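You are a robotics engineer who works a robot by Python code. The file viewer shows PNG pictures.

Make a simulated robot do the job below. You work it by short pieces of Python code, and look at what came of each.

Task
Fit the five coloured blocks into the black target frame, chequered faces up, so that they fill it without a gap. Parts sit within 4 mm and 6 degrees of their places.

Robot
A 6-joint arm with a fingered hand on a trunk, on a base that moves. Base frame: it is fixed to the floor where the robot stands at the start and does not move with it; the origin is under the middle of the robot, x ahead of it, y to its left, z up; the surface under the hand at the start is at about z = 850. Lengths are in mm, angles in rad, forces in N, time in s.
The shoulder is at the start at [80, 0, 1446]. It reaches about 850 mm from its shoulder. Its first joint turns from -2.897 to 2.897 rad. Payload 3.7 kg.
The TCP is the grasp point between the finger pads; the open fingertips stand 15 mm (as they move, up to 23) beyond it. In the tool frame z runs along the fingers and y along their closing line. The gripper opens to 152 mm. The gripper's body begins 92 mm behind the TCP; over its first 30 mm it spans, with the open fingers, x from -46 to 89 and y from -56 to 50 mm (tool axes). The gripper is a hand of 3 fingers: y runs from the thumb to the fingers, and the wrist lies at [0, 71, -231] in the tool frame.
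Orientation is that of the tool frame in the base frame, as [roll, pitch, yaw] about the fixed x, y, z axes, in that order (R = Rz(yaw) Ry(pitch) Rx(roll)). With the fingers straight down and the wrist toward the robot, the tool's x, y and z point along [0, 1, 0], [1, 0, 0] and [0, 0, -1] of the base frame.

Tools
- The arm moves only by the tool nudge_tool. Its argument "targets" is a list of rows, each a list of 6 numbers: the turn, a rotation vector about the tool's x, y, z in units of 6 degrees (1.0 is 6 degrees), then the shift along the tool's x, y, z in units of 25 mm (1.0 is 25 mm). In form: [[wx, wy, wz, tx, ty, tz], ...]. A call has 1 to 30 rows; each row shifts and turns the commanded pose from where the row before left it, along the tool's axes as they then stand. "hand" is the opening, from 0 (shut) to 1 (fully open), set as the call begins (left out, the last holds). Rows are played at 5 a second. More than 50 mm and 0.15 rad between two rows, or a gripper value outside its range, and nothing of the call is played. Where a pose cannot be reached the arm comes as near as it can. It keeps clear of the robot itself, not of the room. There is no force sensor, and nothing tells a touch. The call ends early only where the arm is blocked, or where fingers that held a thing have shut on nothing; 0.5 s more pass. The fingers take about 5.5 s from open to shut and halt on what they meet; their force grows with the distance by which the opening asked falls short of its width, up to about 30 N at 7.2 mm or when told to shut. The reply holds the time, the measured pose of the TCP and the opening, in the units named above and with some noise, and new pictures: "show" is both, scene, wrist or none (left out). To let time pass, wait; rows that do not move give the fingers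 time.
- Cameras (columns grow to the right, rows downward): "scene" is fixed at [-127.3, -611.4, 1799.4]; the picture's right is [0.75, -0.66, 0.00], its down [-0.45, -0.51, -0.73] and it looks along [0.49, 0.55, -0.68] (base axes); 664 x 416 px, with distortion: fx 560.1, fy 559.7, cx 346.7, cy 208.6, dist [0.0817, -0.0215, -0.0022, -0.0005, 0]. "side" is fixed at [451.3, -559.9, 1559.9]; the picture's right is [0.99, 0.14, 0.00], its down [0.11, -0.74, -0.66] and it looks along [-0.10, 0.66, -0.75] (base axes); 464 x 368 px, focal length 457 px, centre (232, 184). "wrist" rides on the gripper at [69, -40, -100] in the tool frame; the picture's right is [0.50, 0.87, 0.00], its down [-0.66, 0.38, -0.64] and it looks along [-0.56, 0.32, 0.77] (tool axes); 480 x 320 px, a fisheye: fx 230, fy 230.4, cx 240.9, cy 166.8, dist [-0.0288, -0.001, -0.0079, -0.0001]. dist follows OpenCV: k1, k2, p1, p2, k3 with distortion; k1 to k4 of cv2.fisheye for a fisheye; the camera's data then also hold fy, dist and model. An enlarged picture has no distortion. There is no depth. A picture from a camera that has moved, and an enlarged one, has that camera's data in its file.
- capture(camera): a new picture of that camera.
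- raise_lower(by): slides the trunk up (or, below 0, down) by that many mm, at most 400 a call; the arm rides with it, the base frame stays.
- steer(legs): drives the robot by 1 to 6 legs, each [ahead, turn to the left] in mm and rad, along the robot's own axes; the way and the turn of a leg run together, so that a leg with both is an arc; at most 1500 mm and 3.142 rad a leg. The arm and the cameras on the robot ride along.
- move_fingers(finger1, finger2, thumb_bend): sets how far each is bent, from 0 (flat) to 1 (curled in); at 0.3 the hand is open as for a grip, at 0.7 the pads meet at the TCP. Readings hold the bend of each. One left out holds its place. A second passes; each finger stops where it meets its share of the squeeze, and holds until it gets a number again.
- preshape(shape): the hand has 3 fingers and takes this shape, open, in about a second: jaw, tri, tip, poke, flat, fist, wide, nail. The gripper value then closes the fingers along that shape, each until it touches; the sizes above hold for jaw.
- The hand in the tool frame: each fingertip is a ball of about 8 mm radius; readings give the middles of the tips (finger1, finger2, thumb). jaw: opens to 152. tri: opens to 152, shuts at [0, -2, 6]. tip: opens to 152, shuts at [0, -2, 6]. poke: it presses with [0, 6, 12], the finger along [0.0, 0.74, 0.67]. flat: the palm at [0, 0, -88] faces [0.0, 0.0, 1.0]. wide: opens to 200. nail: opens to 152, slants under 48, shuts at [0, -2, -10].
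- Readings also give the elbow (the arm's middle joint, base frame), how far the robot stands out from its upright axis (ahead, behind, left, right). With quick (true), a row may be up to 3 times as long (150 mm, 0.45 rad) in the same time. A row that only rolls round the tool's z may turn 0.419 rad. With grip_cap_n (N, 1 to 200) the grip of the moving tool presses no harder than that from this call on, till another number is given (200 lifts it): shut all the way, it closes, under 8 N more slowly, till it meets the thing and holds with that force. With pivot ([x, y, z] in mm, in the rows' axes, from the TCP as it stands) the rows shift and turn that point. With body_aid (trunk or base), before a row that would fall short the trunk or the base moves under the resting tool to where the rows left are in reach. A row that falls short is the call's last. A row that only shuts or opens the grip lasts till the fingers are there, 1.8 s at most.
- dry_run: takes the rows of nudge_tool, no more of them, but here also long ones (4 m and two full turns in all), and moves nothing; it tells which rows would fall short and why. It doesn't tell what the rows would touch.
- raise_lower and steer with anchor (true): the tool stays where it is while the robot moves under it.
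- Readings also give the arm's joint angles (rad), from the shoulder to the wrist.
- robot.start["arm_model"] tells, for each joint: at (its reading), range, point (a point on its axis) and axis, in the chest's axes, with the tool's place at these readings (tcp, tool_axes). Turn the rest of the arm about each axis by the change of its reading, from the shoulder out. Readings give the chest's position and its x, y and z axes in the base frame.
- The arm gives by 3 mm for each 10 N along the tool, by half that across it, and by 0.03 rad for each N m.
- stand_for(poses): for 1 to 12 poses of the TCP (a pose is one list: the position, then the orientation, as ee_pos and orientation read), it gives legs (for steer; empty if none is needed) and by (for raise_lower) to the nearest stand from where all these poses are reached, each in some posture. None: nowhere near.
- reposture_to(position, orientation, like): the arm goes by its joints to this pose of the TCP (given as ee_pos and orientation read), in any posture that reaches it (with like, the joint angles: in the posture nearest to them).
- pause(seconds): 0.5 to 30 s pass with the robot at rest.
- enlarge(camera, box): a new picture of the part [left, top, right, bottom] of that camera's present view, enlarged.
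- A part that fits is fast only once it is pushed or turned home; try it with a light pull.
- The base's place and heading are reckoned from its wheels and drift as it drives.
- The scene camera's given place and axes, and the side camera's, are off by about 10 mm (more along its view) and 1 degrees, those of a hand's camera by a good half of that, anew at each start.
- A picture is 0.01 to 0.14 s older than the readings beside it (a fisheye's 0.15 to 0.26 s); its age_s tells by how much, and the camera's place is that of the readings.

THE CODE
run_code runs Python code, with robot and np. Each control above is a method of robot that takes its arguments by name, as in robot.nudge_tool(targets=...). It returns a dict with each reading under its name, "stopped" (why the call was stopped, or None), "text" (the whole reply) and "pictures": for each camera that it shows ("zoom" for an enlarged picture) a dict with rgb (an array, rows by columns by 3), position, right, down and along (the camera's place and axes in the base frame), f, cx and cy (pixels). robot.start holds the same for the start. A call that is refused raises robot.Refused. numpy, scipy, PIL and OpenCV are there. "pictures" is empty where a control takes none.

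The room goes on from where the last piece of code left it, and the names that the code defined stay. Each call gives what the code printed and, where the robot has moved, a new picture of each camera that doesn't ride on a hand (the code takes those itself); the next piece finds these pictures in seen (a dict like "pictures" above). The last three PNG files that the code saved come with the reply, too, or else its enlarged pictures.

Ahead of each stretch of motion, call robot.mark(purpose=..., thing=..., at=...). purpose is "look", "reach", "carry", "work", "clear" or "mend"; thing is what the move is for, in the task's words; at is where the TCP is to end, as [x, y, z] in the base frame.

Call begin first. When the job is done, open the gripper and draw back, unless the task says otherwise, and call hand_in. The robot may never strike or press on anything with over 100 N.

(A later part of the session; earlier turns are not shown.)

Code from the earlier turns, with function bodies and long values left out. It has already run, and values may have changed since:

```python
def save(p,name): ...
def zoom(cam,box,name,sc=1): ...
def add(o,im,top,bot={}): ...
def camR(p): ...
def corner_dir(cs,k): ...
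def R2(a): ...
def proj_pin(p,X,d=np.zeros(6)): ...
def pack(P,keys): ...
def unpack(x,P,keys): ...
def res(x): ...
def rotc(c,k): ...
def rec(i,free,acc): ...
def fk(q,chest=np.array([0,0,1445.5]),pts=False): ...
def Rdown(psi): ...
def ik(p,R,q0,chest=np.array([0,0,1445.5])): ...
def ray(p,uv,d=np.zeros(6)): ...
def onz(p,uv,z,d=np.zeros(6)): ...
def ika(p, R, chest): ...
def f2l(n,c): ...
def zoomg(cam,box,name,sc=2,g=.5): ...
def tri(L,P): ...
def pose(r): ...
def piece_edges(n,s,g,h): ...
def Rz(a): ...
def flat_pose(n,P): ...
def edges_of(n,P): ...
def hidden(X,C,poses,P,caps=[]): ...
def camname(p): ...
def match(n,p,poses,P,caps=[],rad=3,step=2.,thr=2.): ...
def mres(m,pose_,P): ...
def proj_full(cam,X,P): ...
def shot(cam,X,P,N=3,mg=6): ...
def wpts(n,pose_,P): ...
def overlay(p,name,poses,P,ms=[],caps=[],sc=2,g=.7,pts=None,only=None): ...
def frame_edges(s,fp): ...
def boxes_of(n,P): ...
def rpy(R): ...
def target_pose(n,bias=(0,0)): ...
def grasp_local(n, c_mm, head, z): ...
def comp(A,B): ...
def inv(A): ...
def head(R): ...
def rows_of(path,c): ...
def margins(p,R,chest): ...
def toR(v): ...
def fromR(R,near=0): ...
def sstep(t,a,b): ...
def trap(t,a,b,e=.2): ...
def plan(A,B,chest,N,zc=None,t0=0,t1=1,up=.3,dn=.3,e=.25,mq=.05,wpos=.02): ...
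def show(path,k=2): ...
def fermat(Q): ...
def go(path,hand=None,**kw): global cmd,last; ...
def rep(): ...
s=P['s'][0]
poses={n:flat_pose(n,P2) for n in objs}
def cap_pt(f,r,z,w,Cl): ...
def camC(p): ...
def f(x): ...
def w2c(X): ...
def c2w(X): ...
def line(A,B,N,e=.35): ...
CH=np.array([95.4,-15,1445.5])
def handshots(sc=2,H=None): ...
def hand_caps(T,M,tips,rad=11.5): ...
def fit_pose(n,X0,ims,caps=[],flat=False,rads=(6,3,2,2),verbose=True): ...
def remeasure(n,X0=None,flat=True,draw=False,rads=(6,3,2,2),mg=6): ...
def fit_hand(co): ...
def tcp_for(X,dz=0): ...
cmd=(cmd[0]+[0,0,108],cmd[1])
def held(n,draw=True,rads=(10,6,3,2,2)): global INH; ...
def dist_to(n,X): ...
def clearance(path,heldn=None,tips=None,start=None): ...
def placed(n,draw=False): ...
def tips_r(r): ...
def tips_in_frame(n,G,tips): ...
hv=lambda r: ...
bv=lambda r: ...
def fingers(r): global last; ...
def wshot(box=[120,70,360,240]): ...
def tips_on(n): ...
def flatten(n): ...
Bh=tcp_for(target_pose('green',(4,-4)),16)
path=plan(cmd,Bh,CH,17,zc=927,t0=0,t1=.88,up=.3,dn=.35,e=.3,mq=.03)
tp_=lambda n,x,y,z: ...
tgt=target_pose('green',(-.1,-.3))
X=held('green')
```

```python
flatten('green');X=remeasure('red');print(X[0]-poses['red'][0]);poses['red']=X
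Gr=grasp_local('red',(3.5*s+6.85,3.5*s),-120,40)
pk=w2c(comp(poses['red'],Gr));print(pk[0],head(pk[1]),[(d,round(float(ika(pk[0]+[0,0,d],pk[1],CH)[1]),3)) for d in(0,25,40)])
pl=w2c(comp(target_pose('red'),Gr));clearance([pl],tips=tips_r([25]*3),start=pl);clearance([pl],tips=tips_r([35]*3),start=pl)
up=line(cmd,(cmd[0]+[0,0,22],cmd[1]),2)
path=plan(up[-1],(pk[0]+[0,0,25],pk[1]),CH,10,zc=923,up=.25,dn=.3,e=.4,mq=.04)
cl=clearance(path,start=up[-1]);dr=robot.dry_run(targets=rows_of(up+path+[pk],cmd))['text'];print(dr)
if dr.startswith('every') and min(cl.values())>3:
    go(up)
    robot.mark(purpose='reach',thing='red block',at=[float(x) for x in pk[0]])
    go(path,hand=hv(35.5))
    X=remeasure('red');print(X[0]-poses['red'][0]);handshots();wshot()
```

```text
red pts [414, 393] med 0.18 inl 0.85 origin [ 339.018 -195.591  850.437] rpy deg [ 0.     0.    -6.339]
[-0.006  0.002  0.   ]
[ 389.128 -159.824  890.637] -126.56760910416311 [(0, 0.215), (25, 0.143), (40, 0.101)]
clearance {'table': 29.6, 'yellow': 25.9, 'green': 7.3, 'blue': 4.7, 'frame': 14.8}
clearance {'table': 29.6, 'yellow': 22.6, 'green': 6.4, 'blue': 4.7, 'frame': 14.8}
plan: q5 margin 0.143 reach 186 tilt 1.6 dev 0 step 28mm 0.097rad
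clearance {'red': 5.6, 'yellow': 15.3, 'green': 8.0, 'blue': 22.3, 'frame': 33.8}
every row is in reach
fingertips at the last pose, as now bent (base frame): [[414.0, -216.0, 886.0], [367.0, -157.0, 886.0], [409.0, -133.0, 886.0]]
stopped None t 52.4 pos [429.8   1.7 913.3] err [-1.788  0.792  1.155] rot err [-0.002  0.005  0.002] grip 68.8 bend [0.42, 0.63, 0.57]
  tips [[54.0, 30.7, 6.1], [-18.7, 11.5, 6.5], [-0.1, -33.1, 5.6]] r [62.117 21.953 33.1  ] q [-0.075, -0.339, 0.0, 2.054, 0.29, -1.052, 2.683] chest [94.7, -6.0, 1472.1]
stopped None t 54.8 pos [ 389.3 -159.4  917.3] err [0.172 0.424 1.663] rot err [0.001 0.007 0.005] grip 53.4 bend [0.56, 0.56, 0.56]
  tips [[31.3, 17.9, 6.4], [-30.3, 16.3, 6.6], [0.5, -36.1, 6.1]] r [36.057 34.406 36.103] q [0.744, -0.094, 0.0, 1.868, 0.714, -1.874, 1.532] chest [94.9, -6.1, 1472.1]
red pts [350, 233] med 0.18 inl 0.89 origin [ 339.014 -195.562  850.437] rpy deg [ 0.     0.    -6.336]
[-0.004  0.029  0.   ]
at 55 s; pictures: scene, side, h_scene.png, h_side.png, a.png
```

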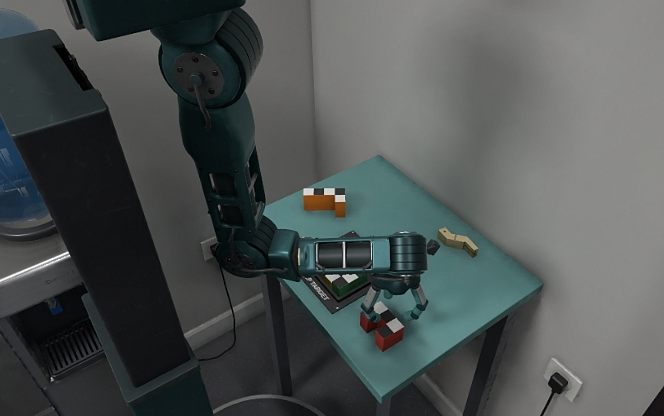

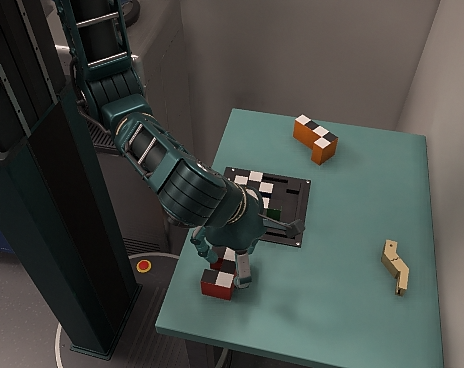

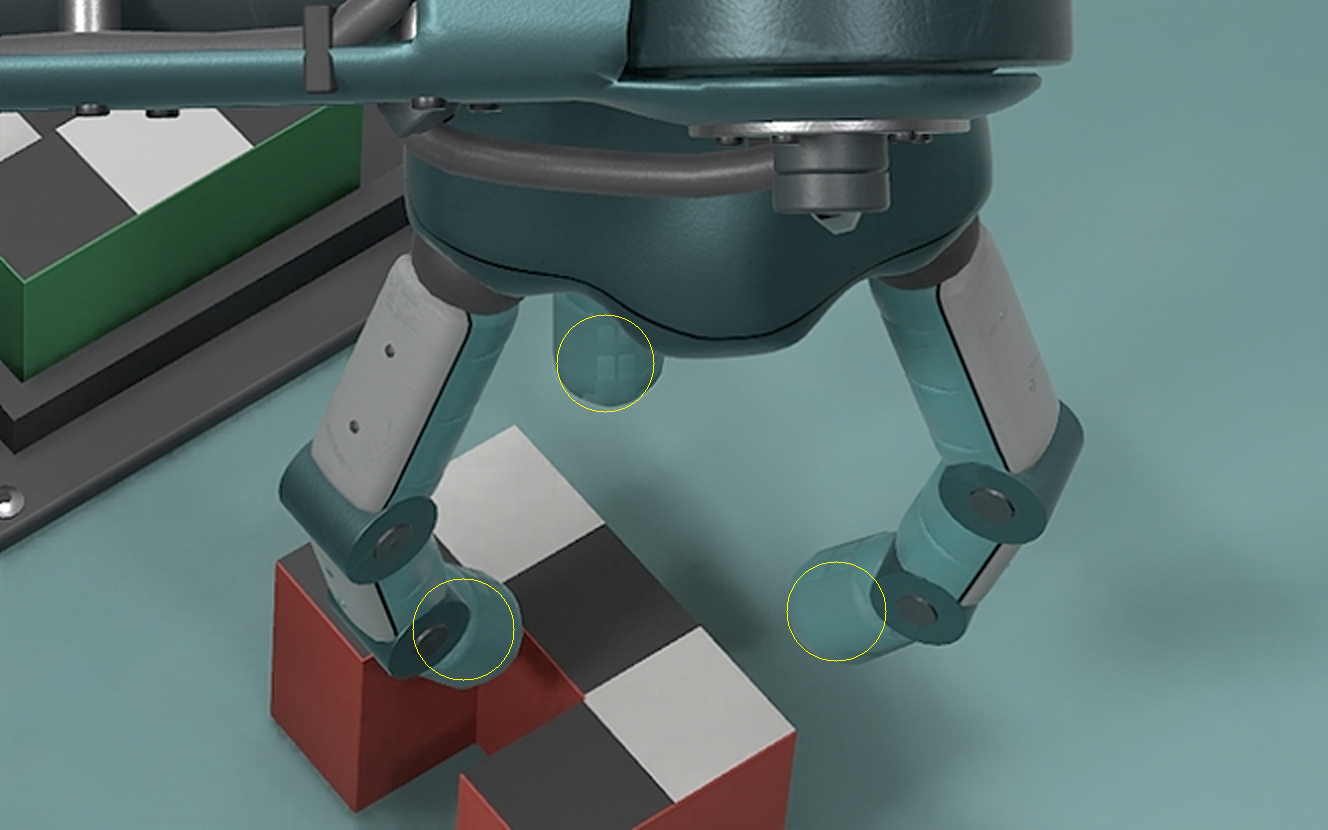

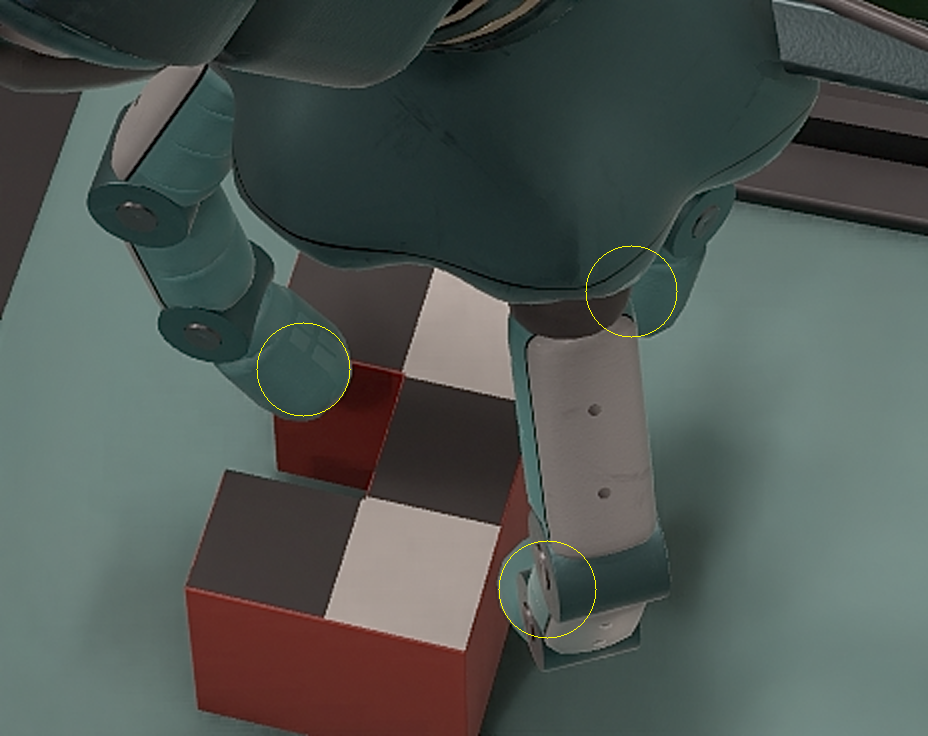

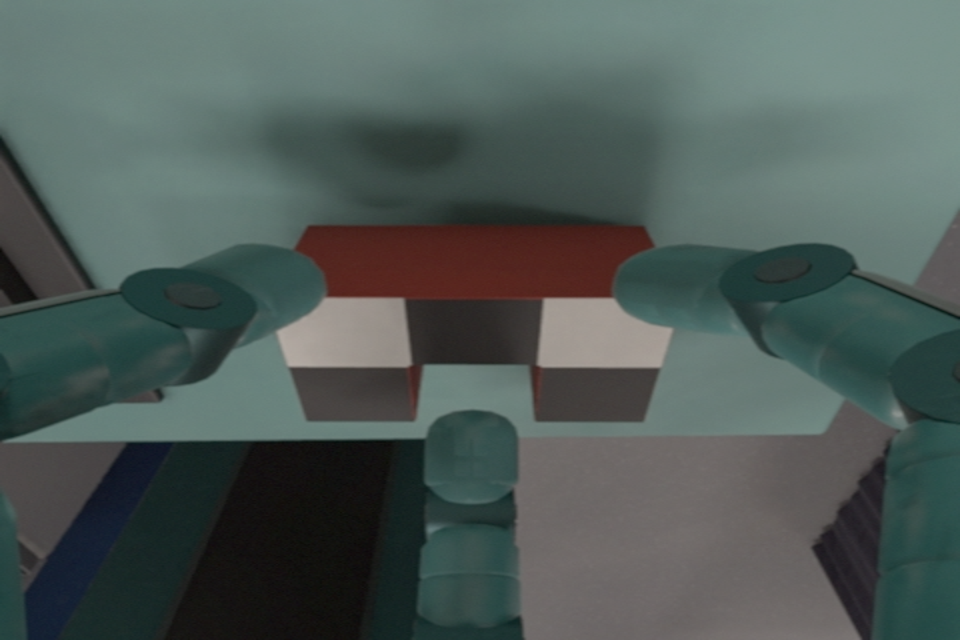

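```python
Gr=grasp_local('red',(3.5*s+7.2,3.5*s),-120,42);pk=w2c(comp(poses['red'],Gr))
go(line(cmd,pk,3))
X=remeasure('red')
if np.linalg.norm(X[0]-poses['red'][0])<2:
    fingers([23.5,22,24])
    poses['red']=remeasure('red',flat=False)
tips_on('red');handshots();wshot()
```

```text
stopped None t 55.7 pos [ 388.9 -159.4  894.7] err [-0.576  0.462  2.063] rot err [0.002 0.007 0.001] grip 53.4 bend [0.56, 0.56, 0.56]
  tips [[31.3, 17.9, 6.4], [-30.3, 16.3, 6.6], [0.5, -36.1, 6.1]] r [36.057 34.406 36.103] q [0.744, -0.096, 0.0, 1.782, 0.696, -1.808, 1.473] chest [94.7, -6.0, 1472.1]
red pts [317, 198] med 0.18 inl 0.88 origin [ 338.98  -195.542  850.437] rpy deg [ 0.     0.    -6.354]
stopped None t 57.0 pos [ 389.  -159.4  894.5] err [-0.476  0.462  1.863] rot err [-0.     0.009  0.001] grip 29.2 bend [0.61, 0.61, 0.6]
  tips [[22.2, 13.1, 6.1], [-20.9, 12.3, 6.7], [0.6, -25.4, 5.7]] r [25.777 24.251 25.407] q [0.744, -0.096, 0.0, 1.782, 0.696, -1.806, 1.473] chest [94.8, -6.1, 1472.1]
red pts [306, 175] med 0.17 inl 0.95 origin [ 340.863 -195.826  850.52 ] rpy deg [-0.111 -0.487 -6.186]
tips on block [[109.0, 68.0, 35.4], [72.1, 90.4, 35.1], [109.7, 112.2, 35.8]]
at 57 s; pictures: scene, side, h_scene.png, h_side.png, a.png
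```

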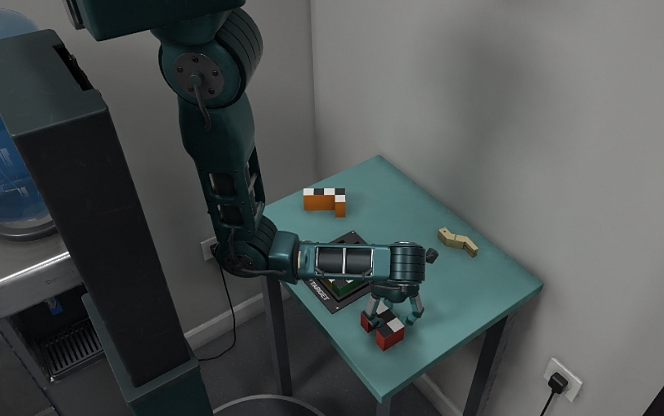

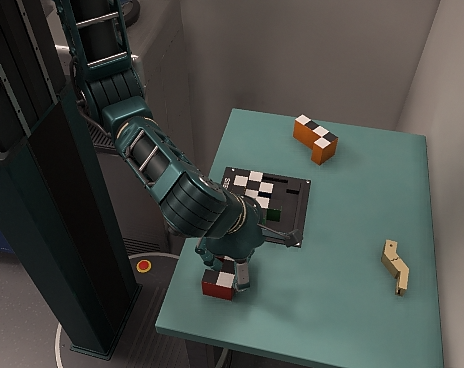

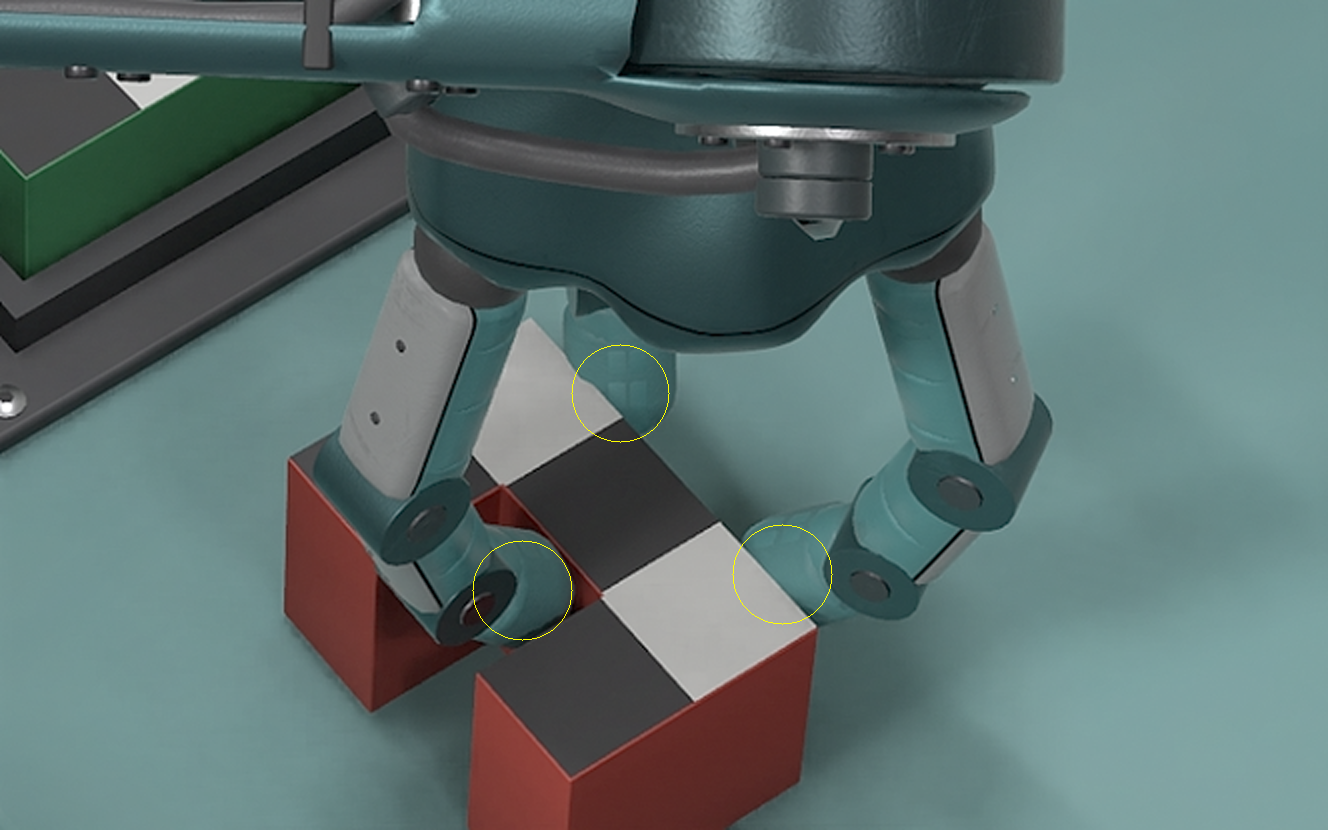

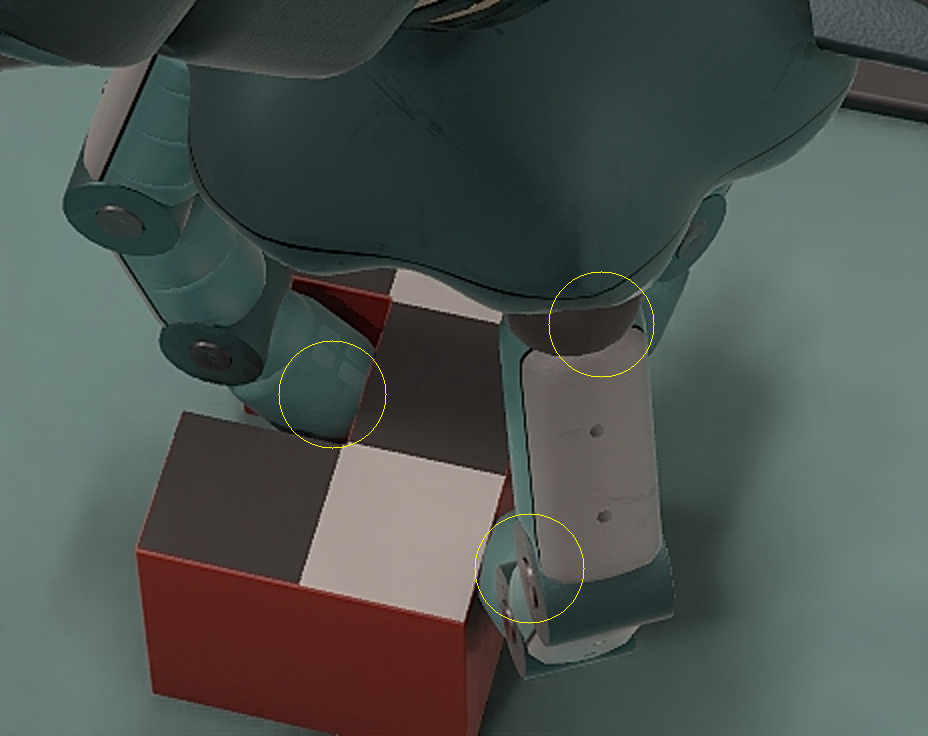

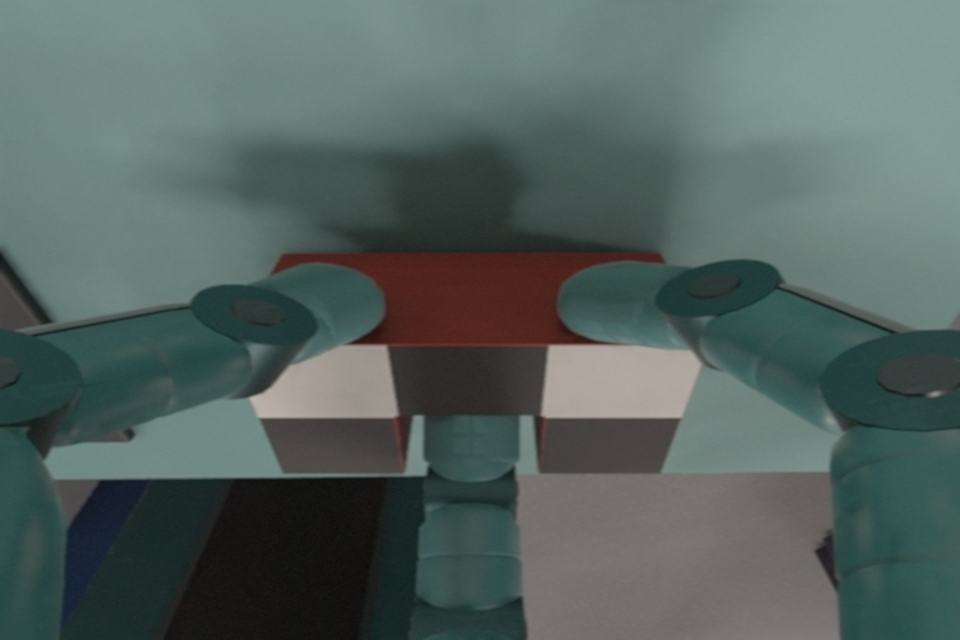

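```python
tgt=target_pose('red',(0,.3));INH=comp(inv(c2w(cmd)),poses['red'])
robot.mark(purpose='carry',thing='red block',at=[float(x) for x in tcp_for(tgt)[0]])
go(line(cmd,(cmd[0]+[1,3,22],cmd[1]),3));held('red');tips_on('red')
```

```text
stopped None t 58.0 pos [ 389.3 -156.6  916.4] err [-1.176  0.262  1.763] rot err [0.002 0.007 0.001] grip 29.2 bend [0.61, 0.61, 0.6]
  tips [[22.2, 13.1, 6.1], [-20.9, 12.3, 6.7], [0.6, -25.4, 5.7]] r [25.777 24.251 25.407] q [0.733, -0.099, 0.0, 1.869, 0.712, -1.864, 1.539] chest [94.9, -6.1, 1472.1]
red pts [307, 173] med 0.16 inl 0.95 origin [ 342.185 -192.512  872.326] rpy deg [ 0.017 -0.927 -6.317]
  vs predicted [0.399 0.24  0.111] [ 0.079 -0.452 -0.129]
  vs target (frame axes) [ -52.498 -202.469   17.503] [-0.073 -0.925 -1.468]
tips on block [[109.0, 67.9, 35.1], [72.0, 90.1, 35.1], [109.5, 112.0, 35.5]]
at 58 s; pictures: scene, side, m_scene.png, m_side.png
```

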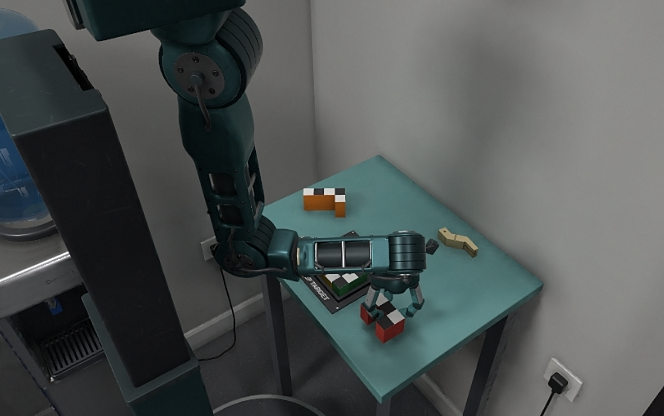

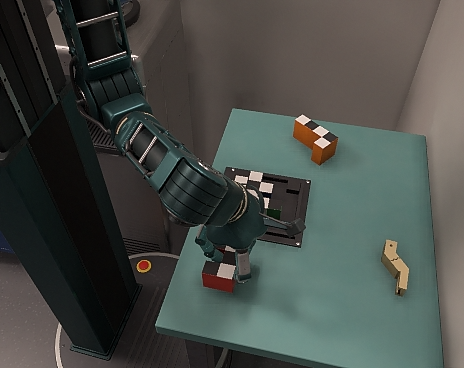

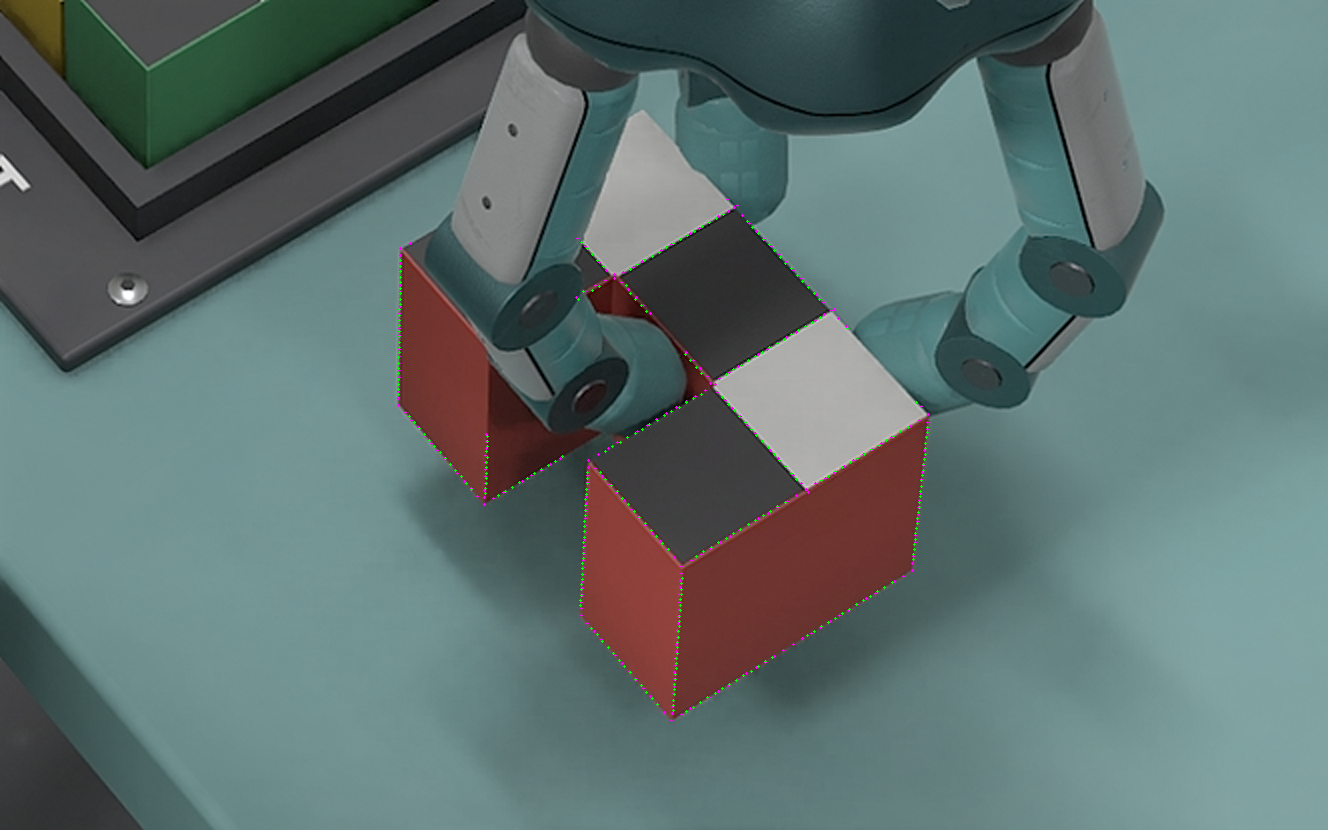

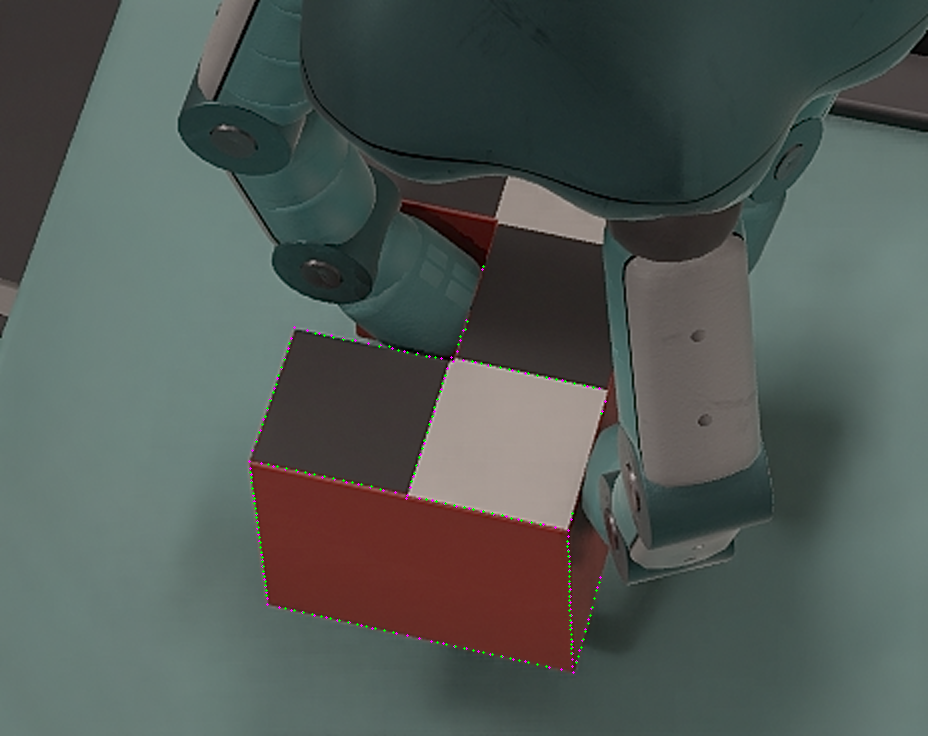

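```python
Bh=tcp_for(target_pose('red',(1,4)),24.5)
path=plan(cmd,Bh,CH,14,zc=944,t0=.05,t1=.85,up=.28,dn=.33,e=.4,mq=.03);show(path)
cl=clearance(path,'red');dr=robot.dry_run(targets=rows_of(path+[tcp_for(tgt)],cmd))['text'];print(dr)
if dr.startswith('every') and min(cl.values())>3.5:
    go(path);held('red')
    for n in('blue','yellow','green'): placed(n);flatten(n)
```

```text
plan: q5 margin 0.121 reach 186 tilt 0.8 dev 0 step 32mm 0.005rad
[ 392. -151.  930.] [-127.    0.   -0.]
[ 403. -120.  944.] [-126.    0.   -0.]
[423. -65. 944.] [-126.    0.    0.]
[444.  -6. 944.] [-125.    0.    1.]
[458.  32. 943.] [-125.    0.    1.]
[462.  44. 930.] [-125.    0.    1.]
[462.  44. 921.] [-125.    0.    1.]
clearance {'green': 22.8, 'blue': 30.2, 'h-table': 24.3, 'h-yellow': 5.1, 'h-green': 3.7, 'h-blue': 4.5, 'h-frame': 14.6}
every row is in reach
fingertips at the last pose, as now bent (base frame): [[470.0, 18.0, 892.0], [436.0, 44.0, 893.0], [474.0, 62.0, 892.0]]
stopped None t 61.0 pos [460.7  45.7 923.1] err [-1.226  1.304  1.722] rot err [-0.001  0.002  0.004] grip 28.9 bend [0.61, 0.61, 0.6]
  tips [[22.2, 13.1, 6.1], [-20.9, 12.3, 6.7], [0.6, -25.4, 5.7]] r [25.777 24.251 25.407] q [-0.127, -0.141, 0.0, 1.939, 0.562, -1.391, 2.206] chest [94.9, -6.0, 1472.1]
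red pts [299, 223] med 0.15 inl 0.86 origin [413.972   7.472 879.515] rpy deg [-0.033 -0.527 -4.726]
  vs predicted [ 0.06  -0.036 -0.041] [-0.077 -0.522  0.122]
  vs target (frame axes) [ 1.063  3.67  24.459] [-0.077 -0.522  0.122]
blue pts [148, 96] med 0.08 inl 0.89 origin [444.342  79.696 855.479] rpy deg [  0.081   0.059 175.308]
  off nominal [-0.504  0.636  0.191] [-0.085 -0.052  0.156]
yellow pts [170, 141] med 0.13 inl 0.88 origin [410.163 -21.322 855.204] rpy deg [ 0.278  0.074 85.711]
  off nominal [-0.529  0.479  0.024] [-0.051  0.283  0.56 ]
green pts [287, 319] med 0.16 inl 0.89 origin [359.974   7.359 854.749] rpy deg [  0.263  -0.303 -94.302]
  off nominal [-0.58  -0.246 -0.146] [-0.323 -0.238  0.547]
at 61 s; pictures: scene, side, m_scene.png, m_side.png
```

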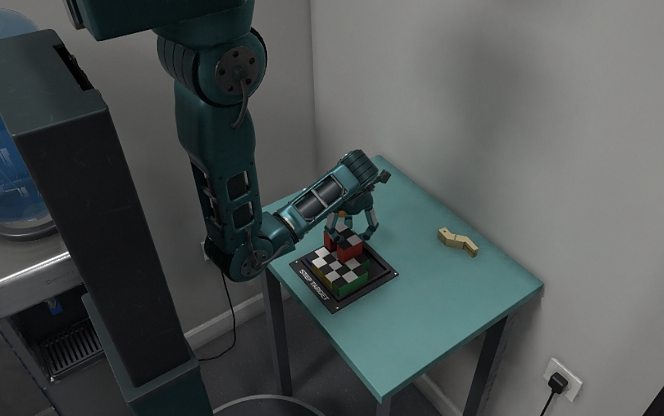

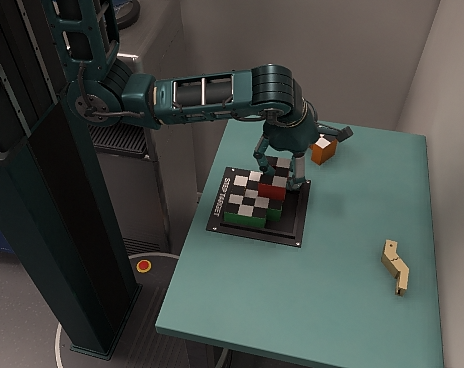

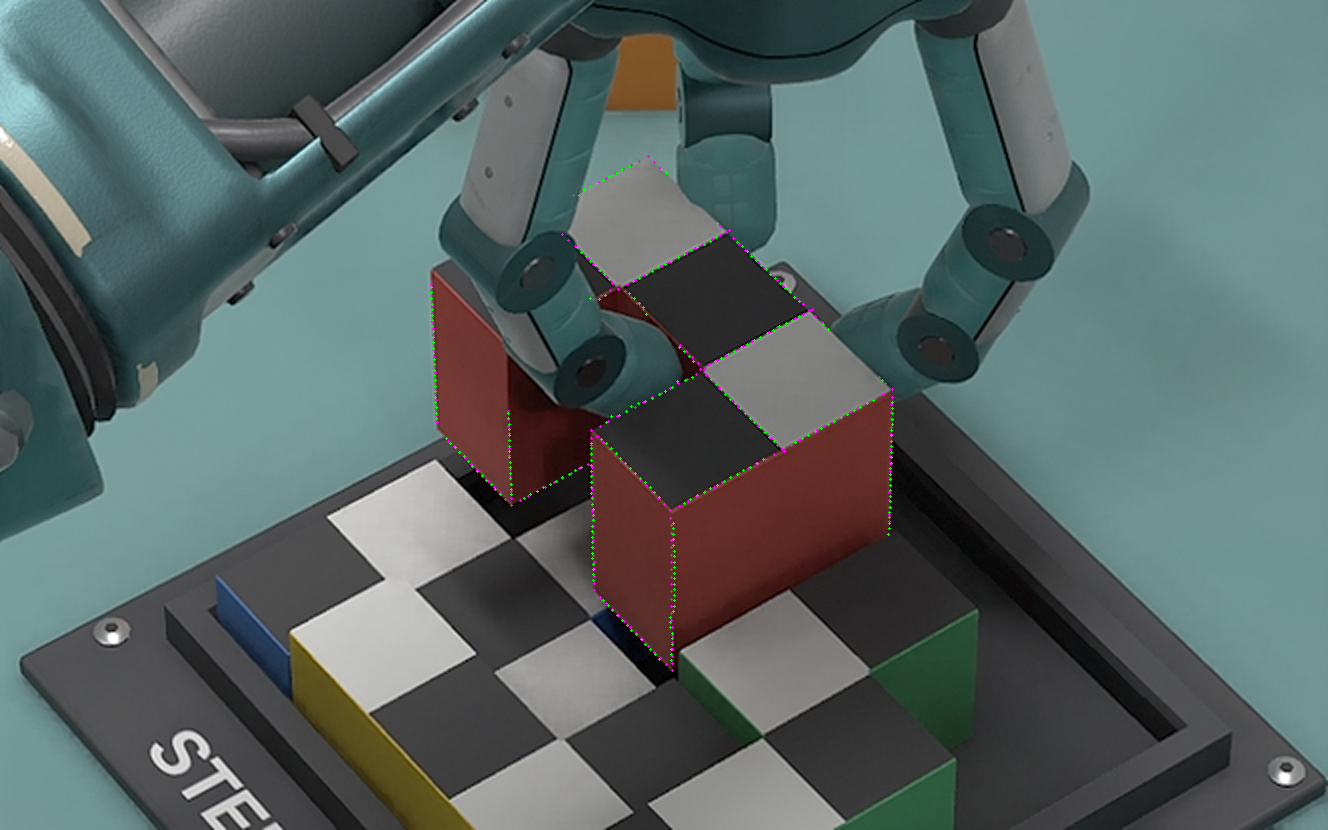

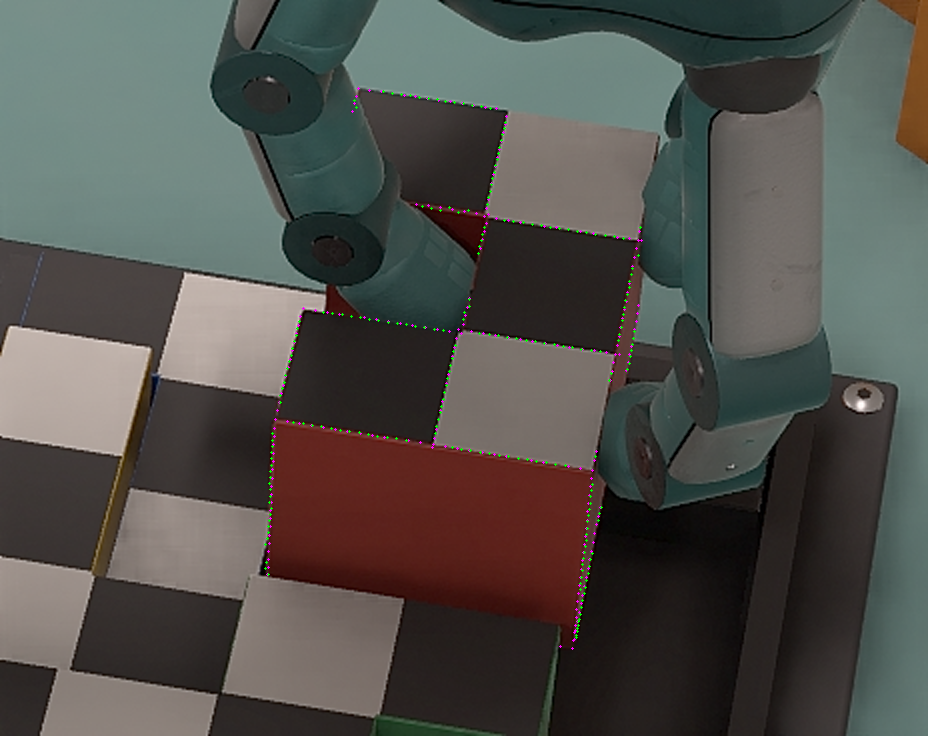

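```python
tgt=target_pose('red',(-.3,.5))
go(line(cmd,tp_('red',-.1,.6,21.8),2));held('red');
```

```text
stopped None t 61.7 pos [460.4  42.8 920. ] err [-0.456  1.754  1.43 ] rot err [ 0.001 -0.004  0.007] grip 28.9 bend [0.61, 0.61, 0.6]
  tips [[22.2, 13.1, 6.1], [-20.9, 12.3, 6.7], [0.6, -25.4, 5.7]] r [25.777 24.251 25.407] q [-0.106, -0.143, 0.0, 1.927, 0.576, -1.396, 2.187] chest [94.9, -6.0, 1472.1]
red pts [284, 221] med 0.13 inl 0.81 origin [412.131   4.257 876.721] rpy deg [ 0.287 -0.083 -4.72 ]
  vs predicted [-0.401  0.048 -0.138] [ 0.28  -0.107  0.129]
  vs target (frame axes) [-0.203  0.114 21.662] [ 0.28  -0.107  0.129]
at 62 s; pictures: scene, side, m_scene.png, m_side.png
```

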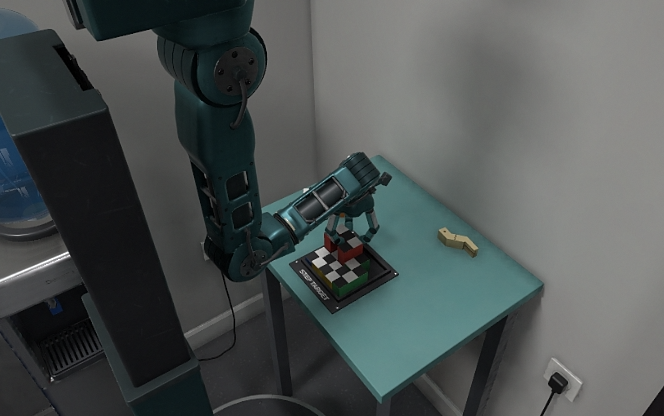

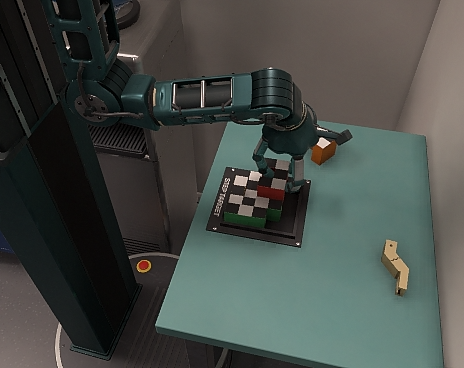

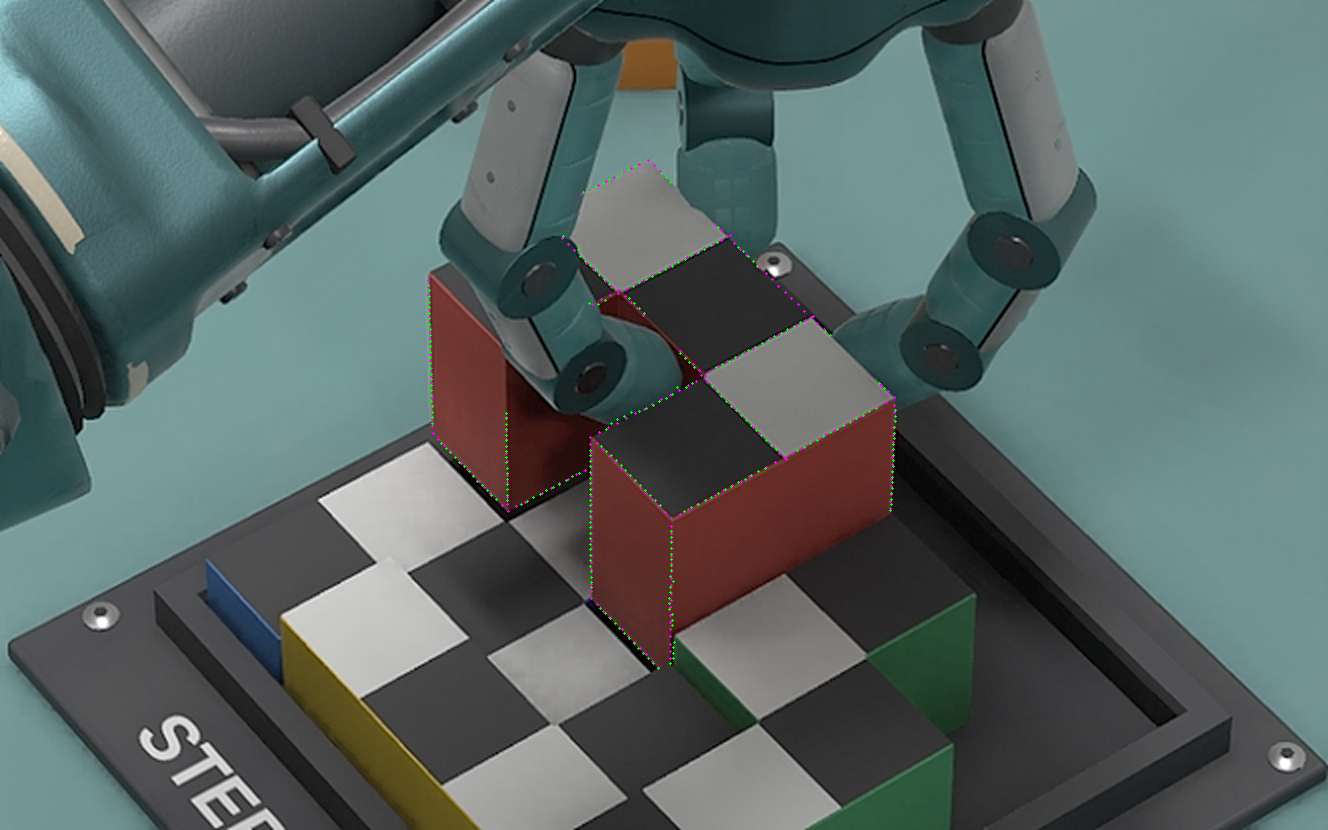

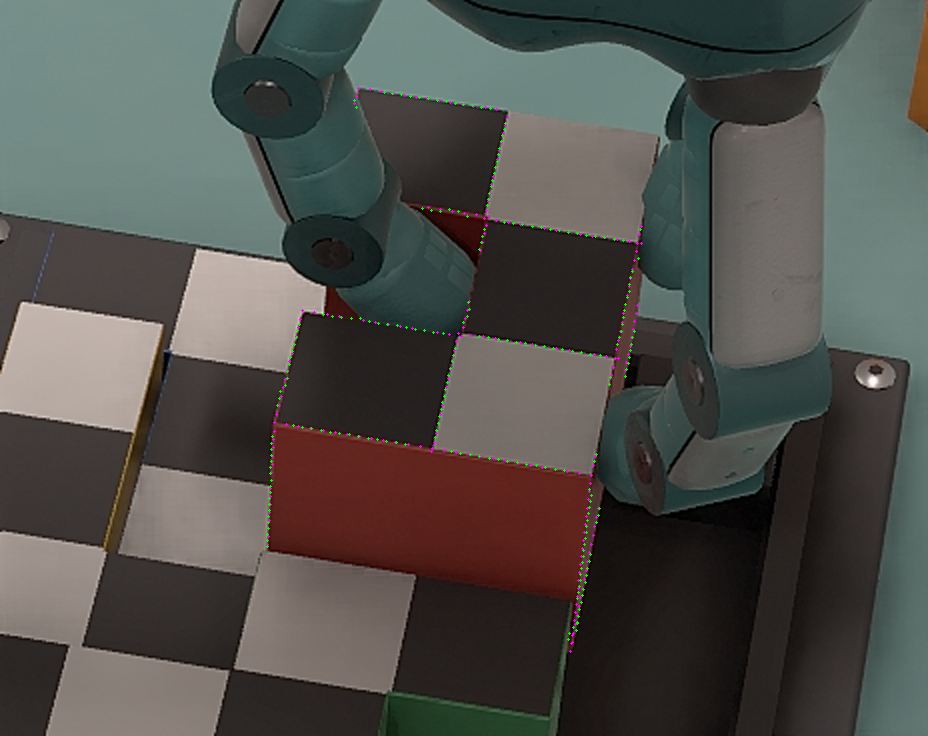

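```python
c0=cmd
go([(c0[0]+d,c0[1]) for d in np.array([[0,0,-2.5],[0,0,-6.5],[0,-.3,-10.5],[0,-.3,-14]])]);held('red');
```

```text
stopped None t 62.8 pos [460.3  41.3 905.6] err [-0.556  0.554  1.03 ] rot err [ 0.003 -0.001  0.005] grip 28.9 bend [0.61, 0.61, 0.6]
  tips [[22.2, 13.1, 6.1], [-20.9, 12.3, 6.7], [0.6, -25.4, 5.7]] r [25.777 24.251 25.407] q [-0.105, -0.145, 0.0, 1.876, 0.583, -1.353, 2.155] chest [94.9, -6.0, 1472.1]
red pts [201, 213] med 0.15 inl 0.85 origin [412.514   3.384 862.744] rpy deg [ 0.241 -0.316 -4.774]
  vs predicted [ 0.416 -0.602  0.107] [-0.065 -0.228 -0.054]
  vs target (frame axes) [ 0.287 -0.75   7.769] [ 0.214 -0.335  0.076]
at 63 s; pictures: scene, side, m_scene.png, m_side.png
```

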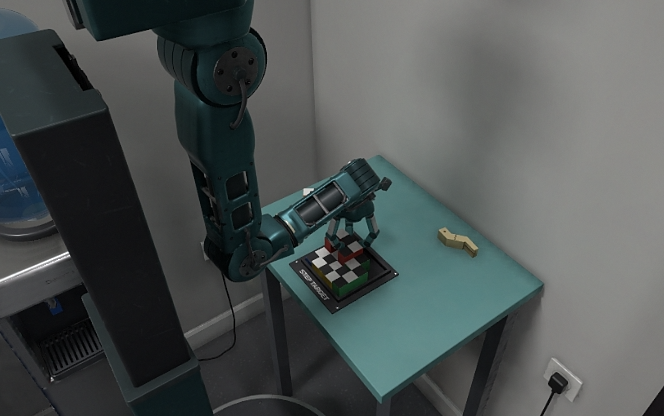

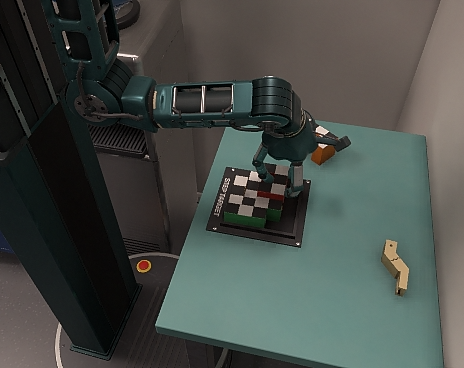

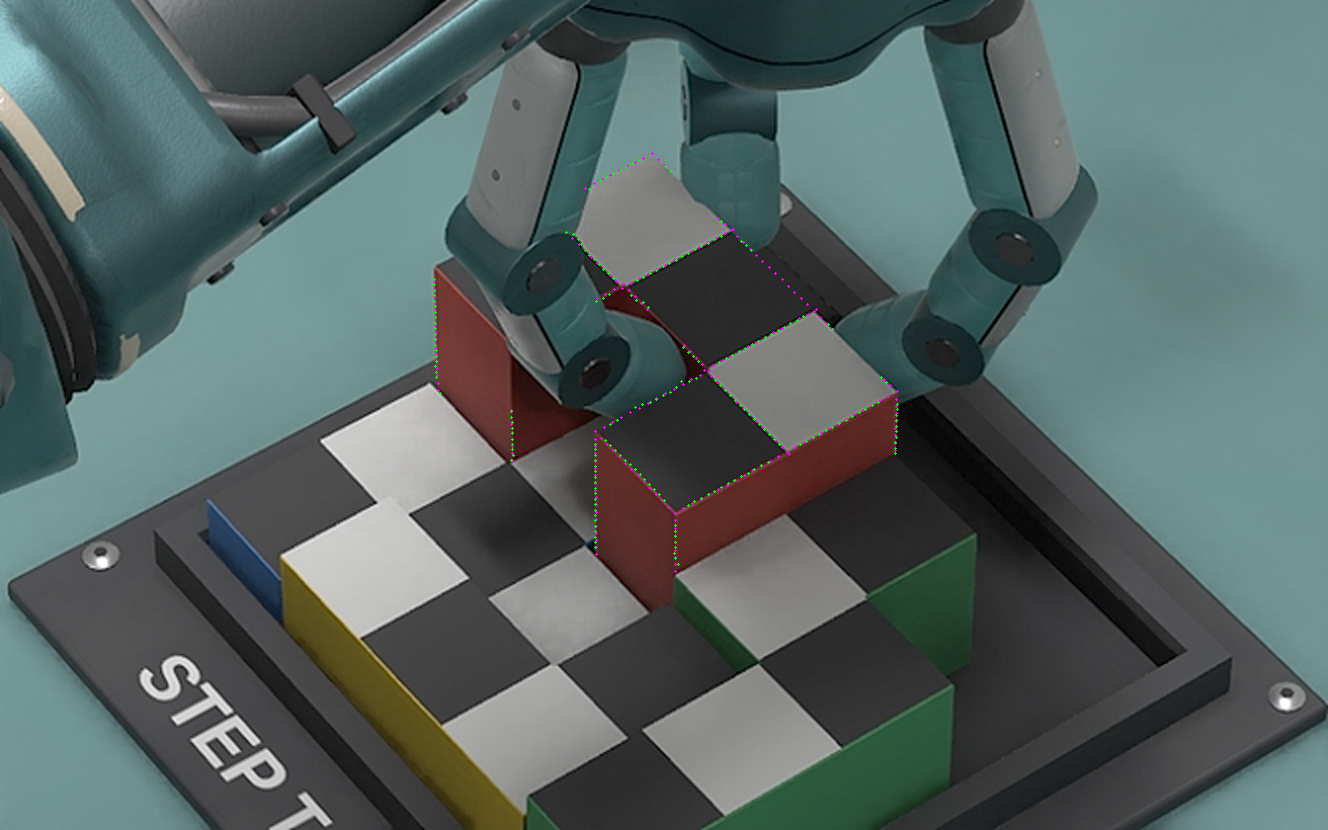

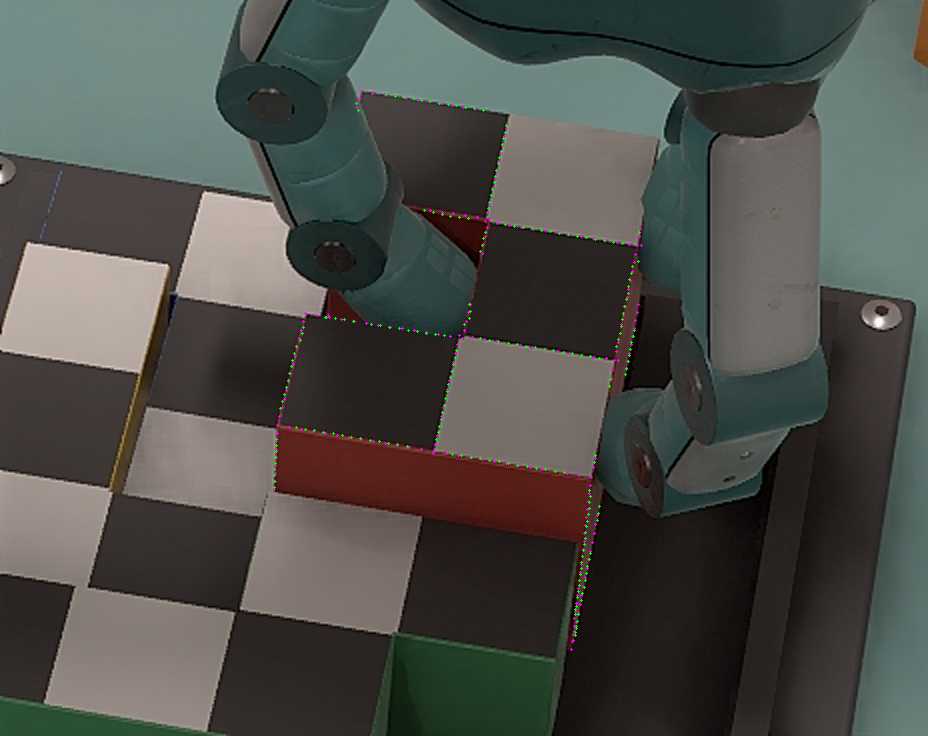

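```python
tgt=target_pose('red',(-.5,.1))
go(line(cmd,tcp_for(tgt,-.4),3));X=held('red')
if X[0][2]-tgt[0][2]<1.0:
    robot.mark(purpose='clear',thing='red block',at=[float(x) for x in cmd[0]+[0,0,30]])
    go([cmd],hand=hv(35));placed('red',True)
```

```text
stopped None t 63.8 pos [460.3  41.1 899.7] err [-0.34  -0.169  3.391] rot err [-0.    -0.002  0.006] grip 28.9 bend [0.61, 0.61, 0.6]
  tips [[22.2, 13.1, 6.1], [-20.9, 12.3, 6.7], [0.6, -25.4, 5.7]] r [25.777 24.251 25.407] q [-0.11, -0.14, 0.0, 1.845, 0.576, -1.332, 2.149] chest [94.8, -6.0, 1472.1]
red pts [180, 206] med 0.16 inl 0.82 origin [412.555   3.02  855.65 ] rpy deg [-0.154 -0.046 -4.768]
  vs predicted [ 0.495 -0.751  0.672] [-0.157 -0.033  0.081]
  vs target (frame axes) [ 0.557 -0.706  0.272] [-0.157 -0.033  0.081]
stopped None t 65.1 pos [460.2  41.1 899.8] err [-0.44  -0.169  3.491] rot err [-0.     0.     0.006] grip 53.9 bend [0.56, 0.56, 0.56]
  tips [[30.6, 18.4, 6.4], [-30.8, 18.0, 5.7], [-0.2, -33.7, 6.3]] r [35.706 35.674 33.701] q [-0.11, -0.14, 0.0, 1.845, 0.576, -1.333, 2.149] chest [94.8, -6.0, 1472.1]
red pts [209, 257] med 0.15 inl 0.82 origin [411.836   3.116 855.392] rpy deg [-0.17  -0.325 -4.998]
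  off nominal [-0.512 -0.687  0.144] [-0.197 -0.31  -0.15 ]
at 65 s; pictures: scene, side, m_scene.png, m_side.png
```

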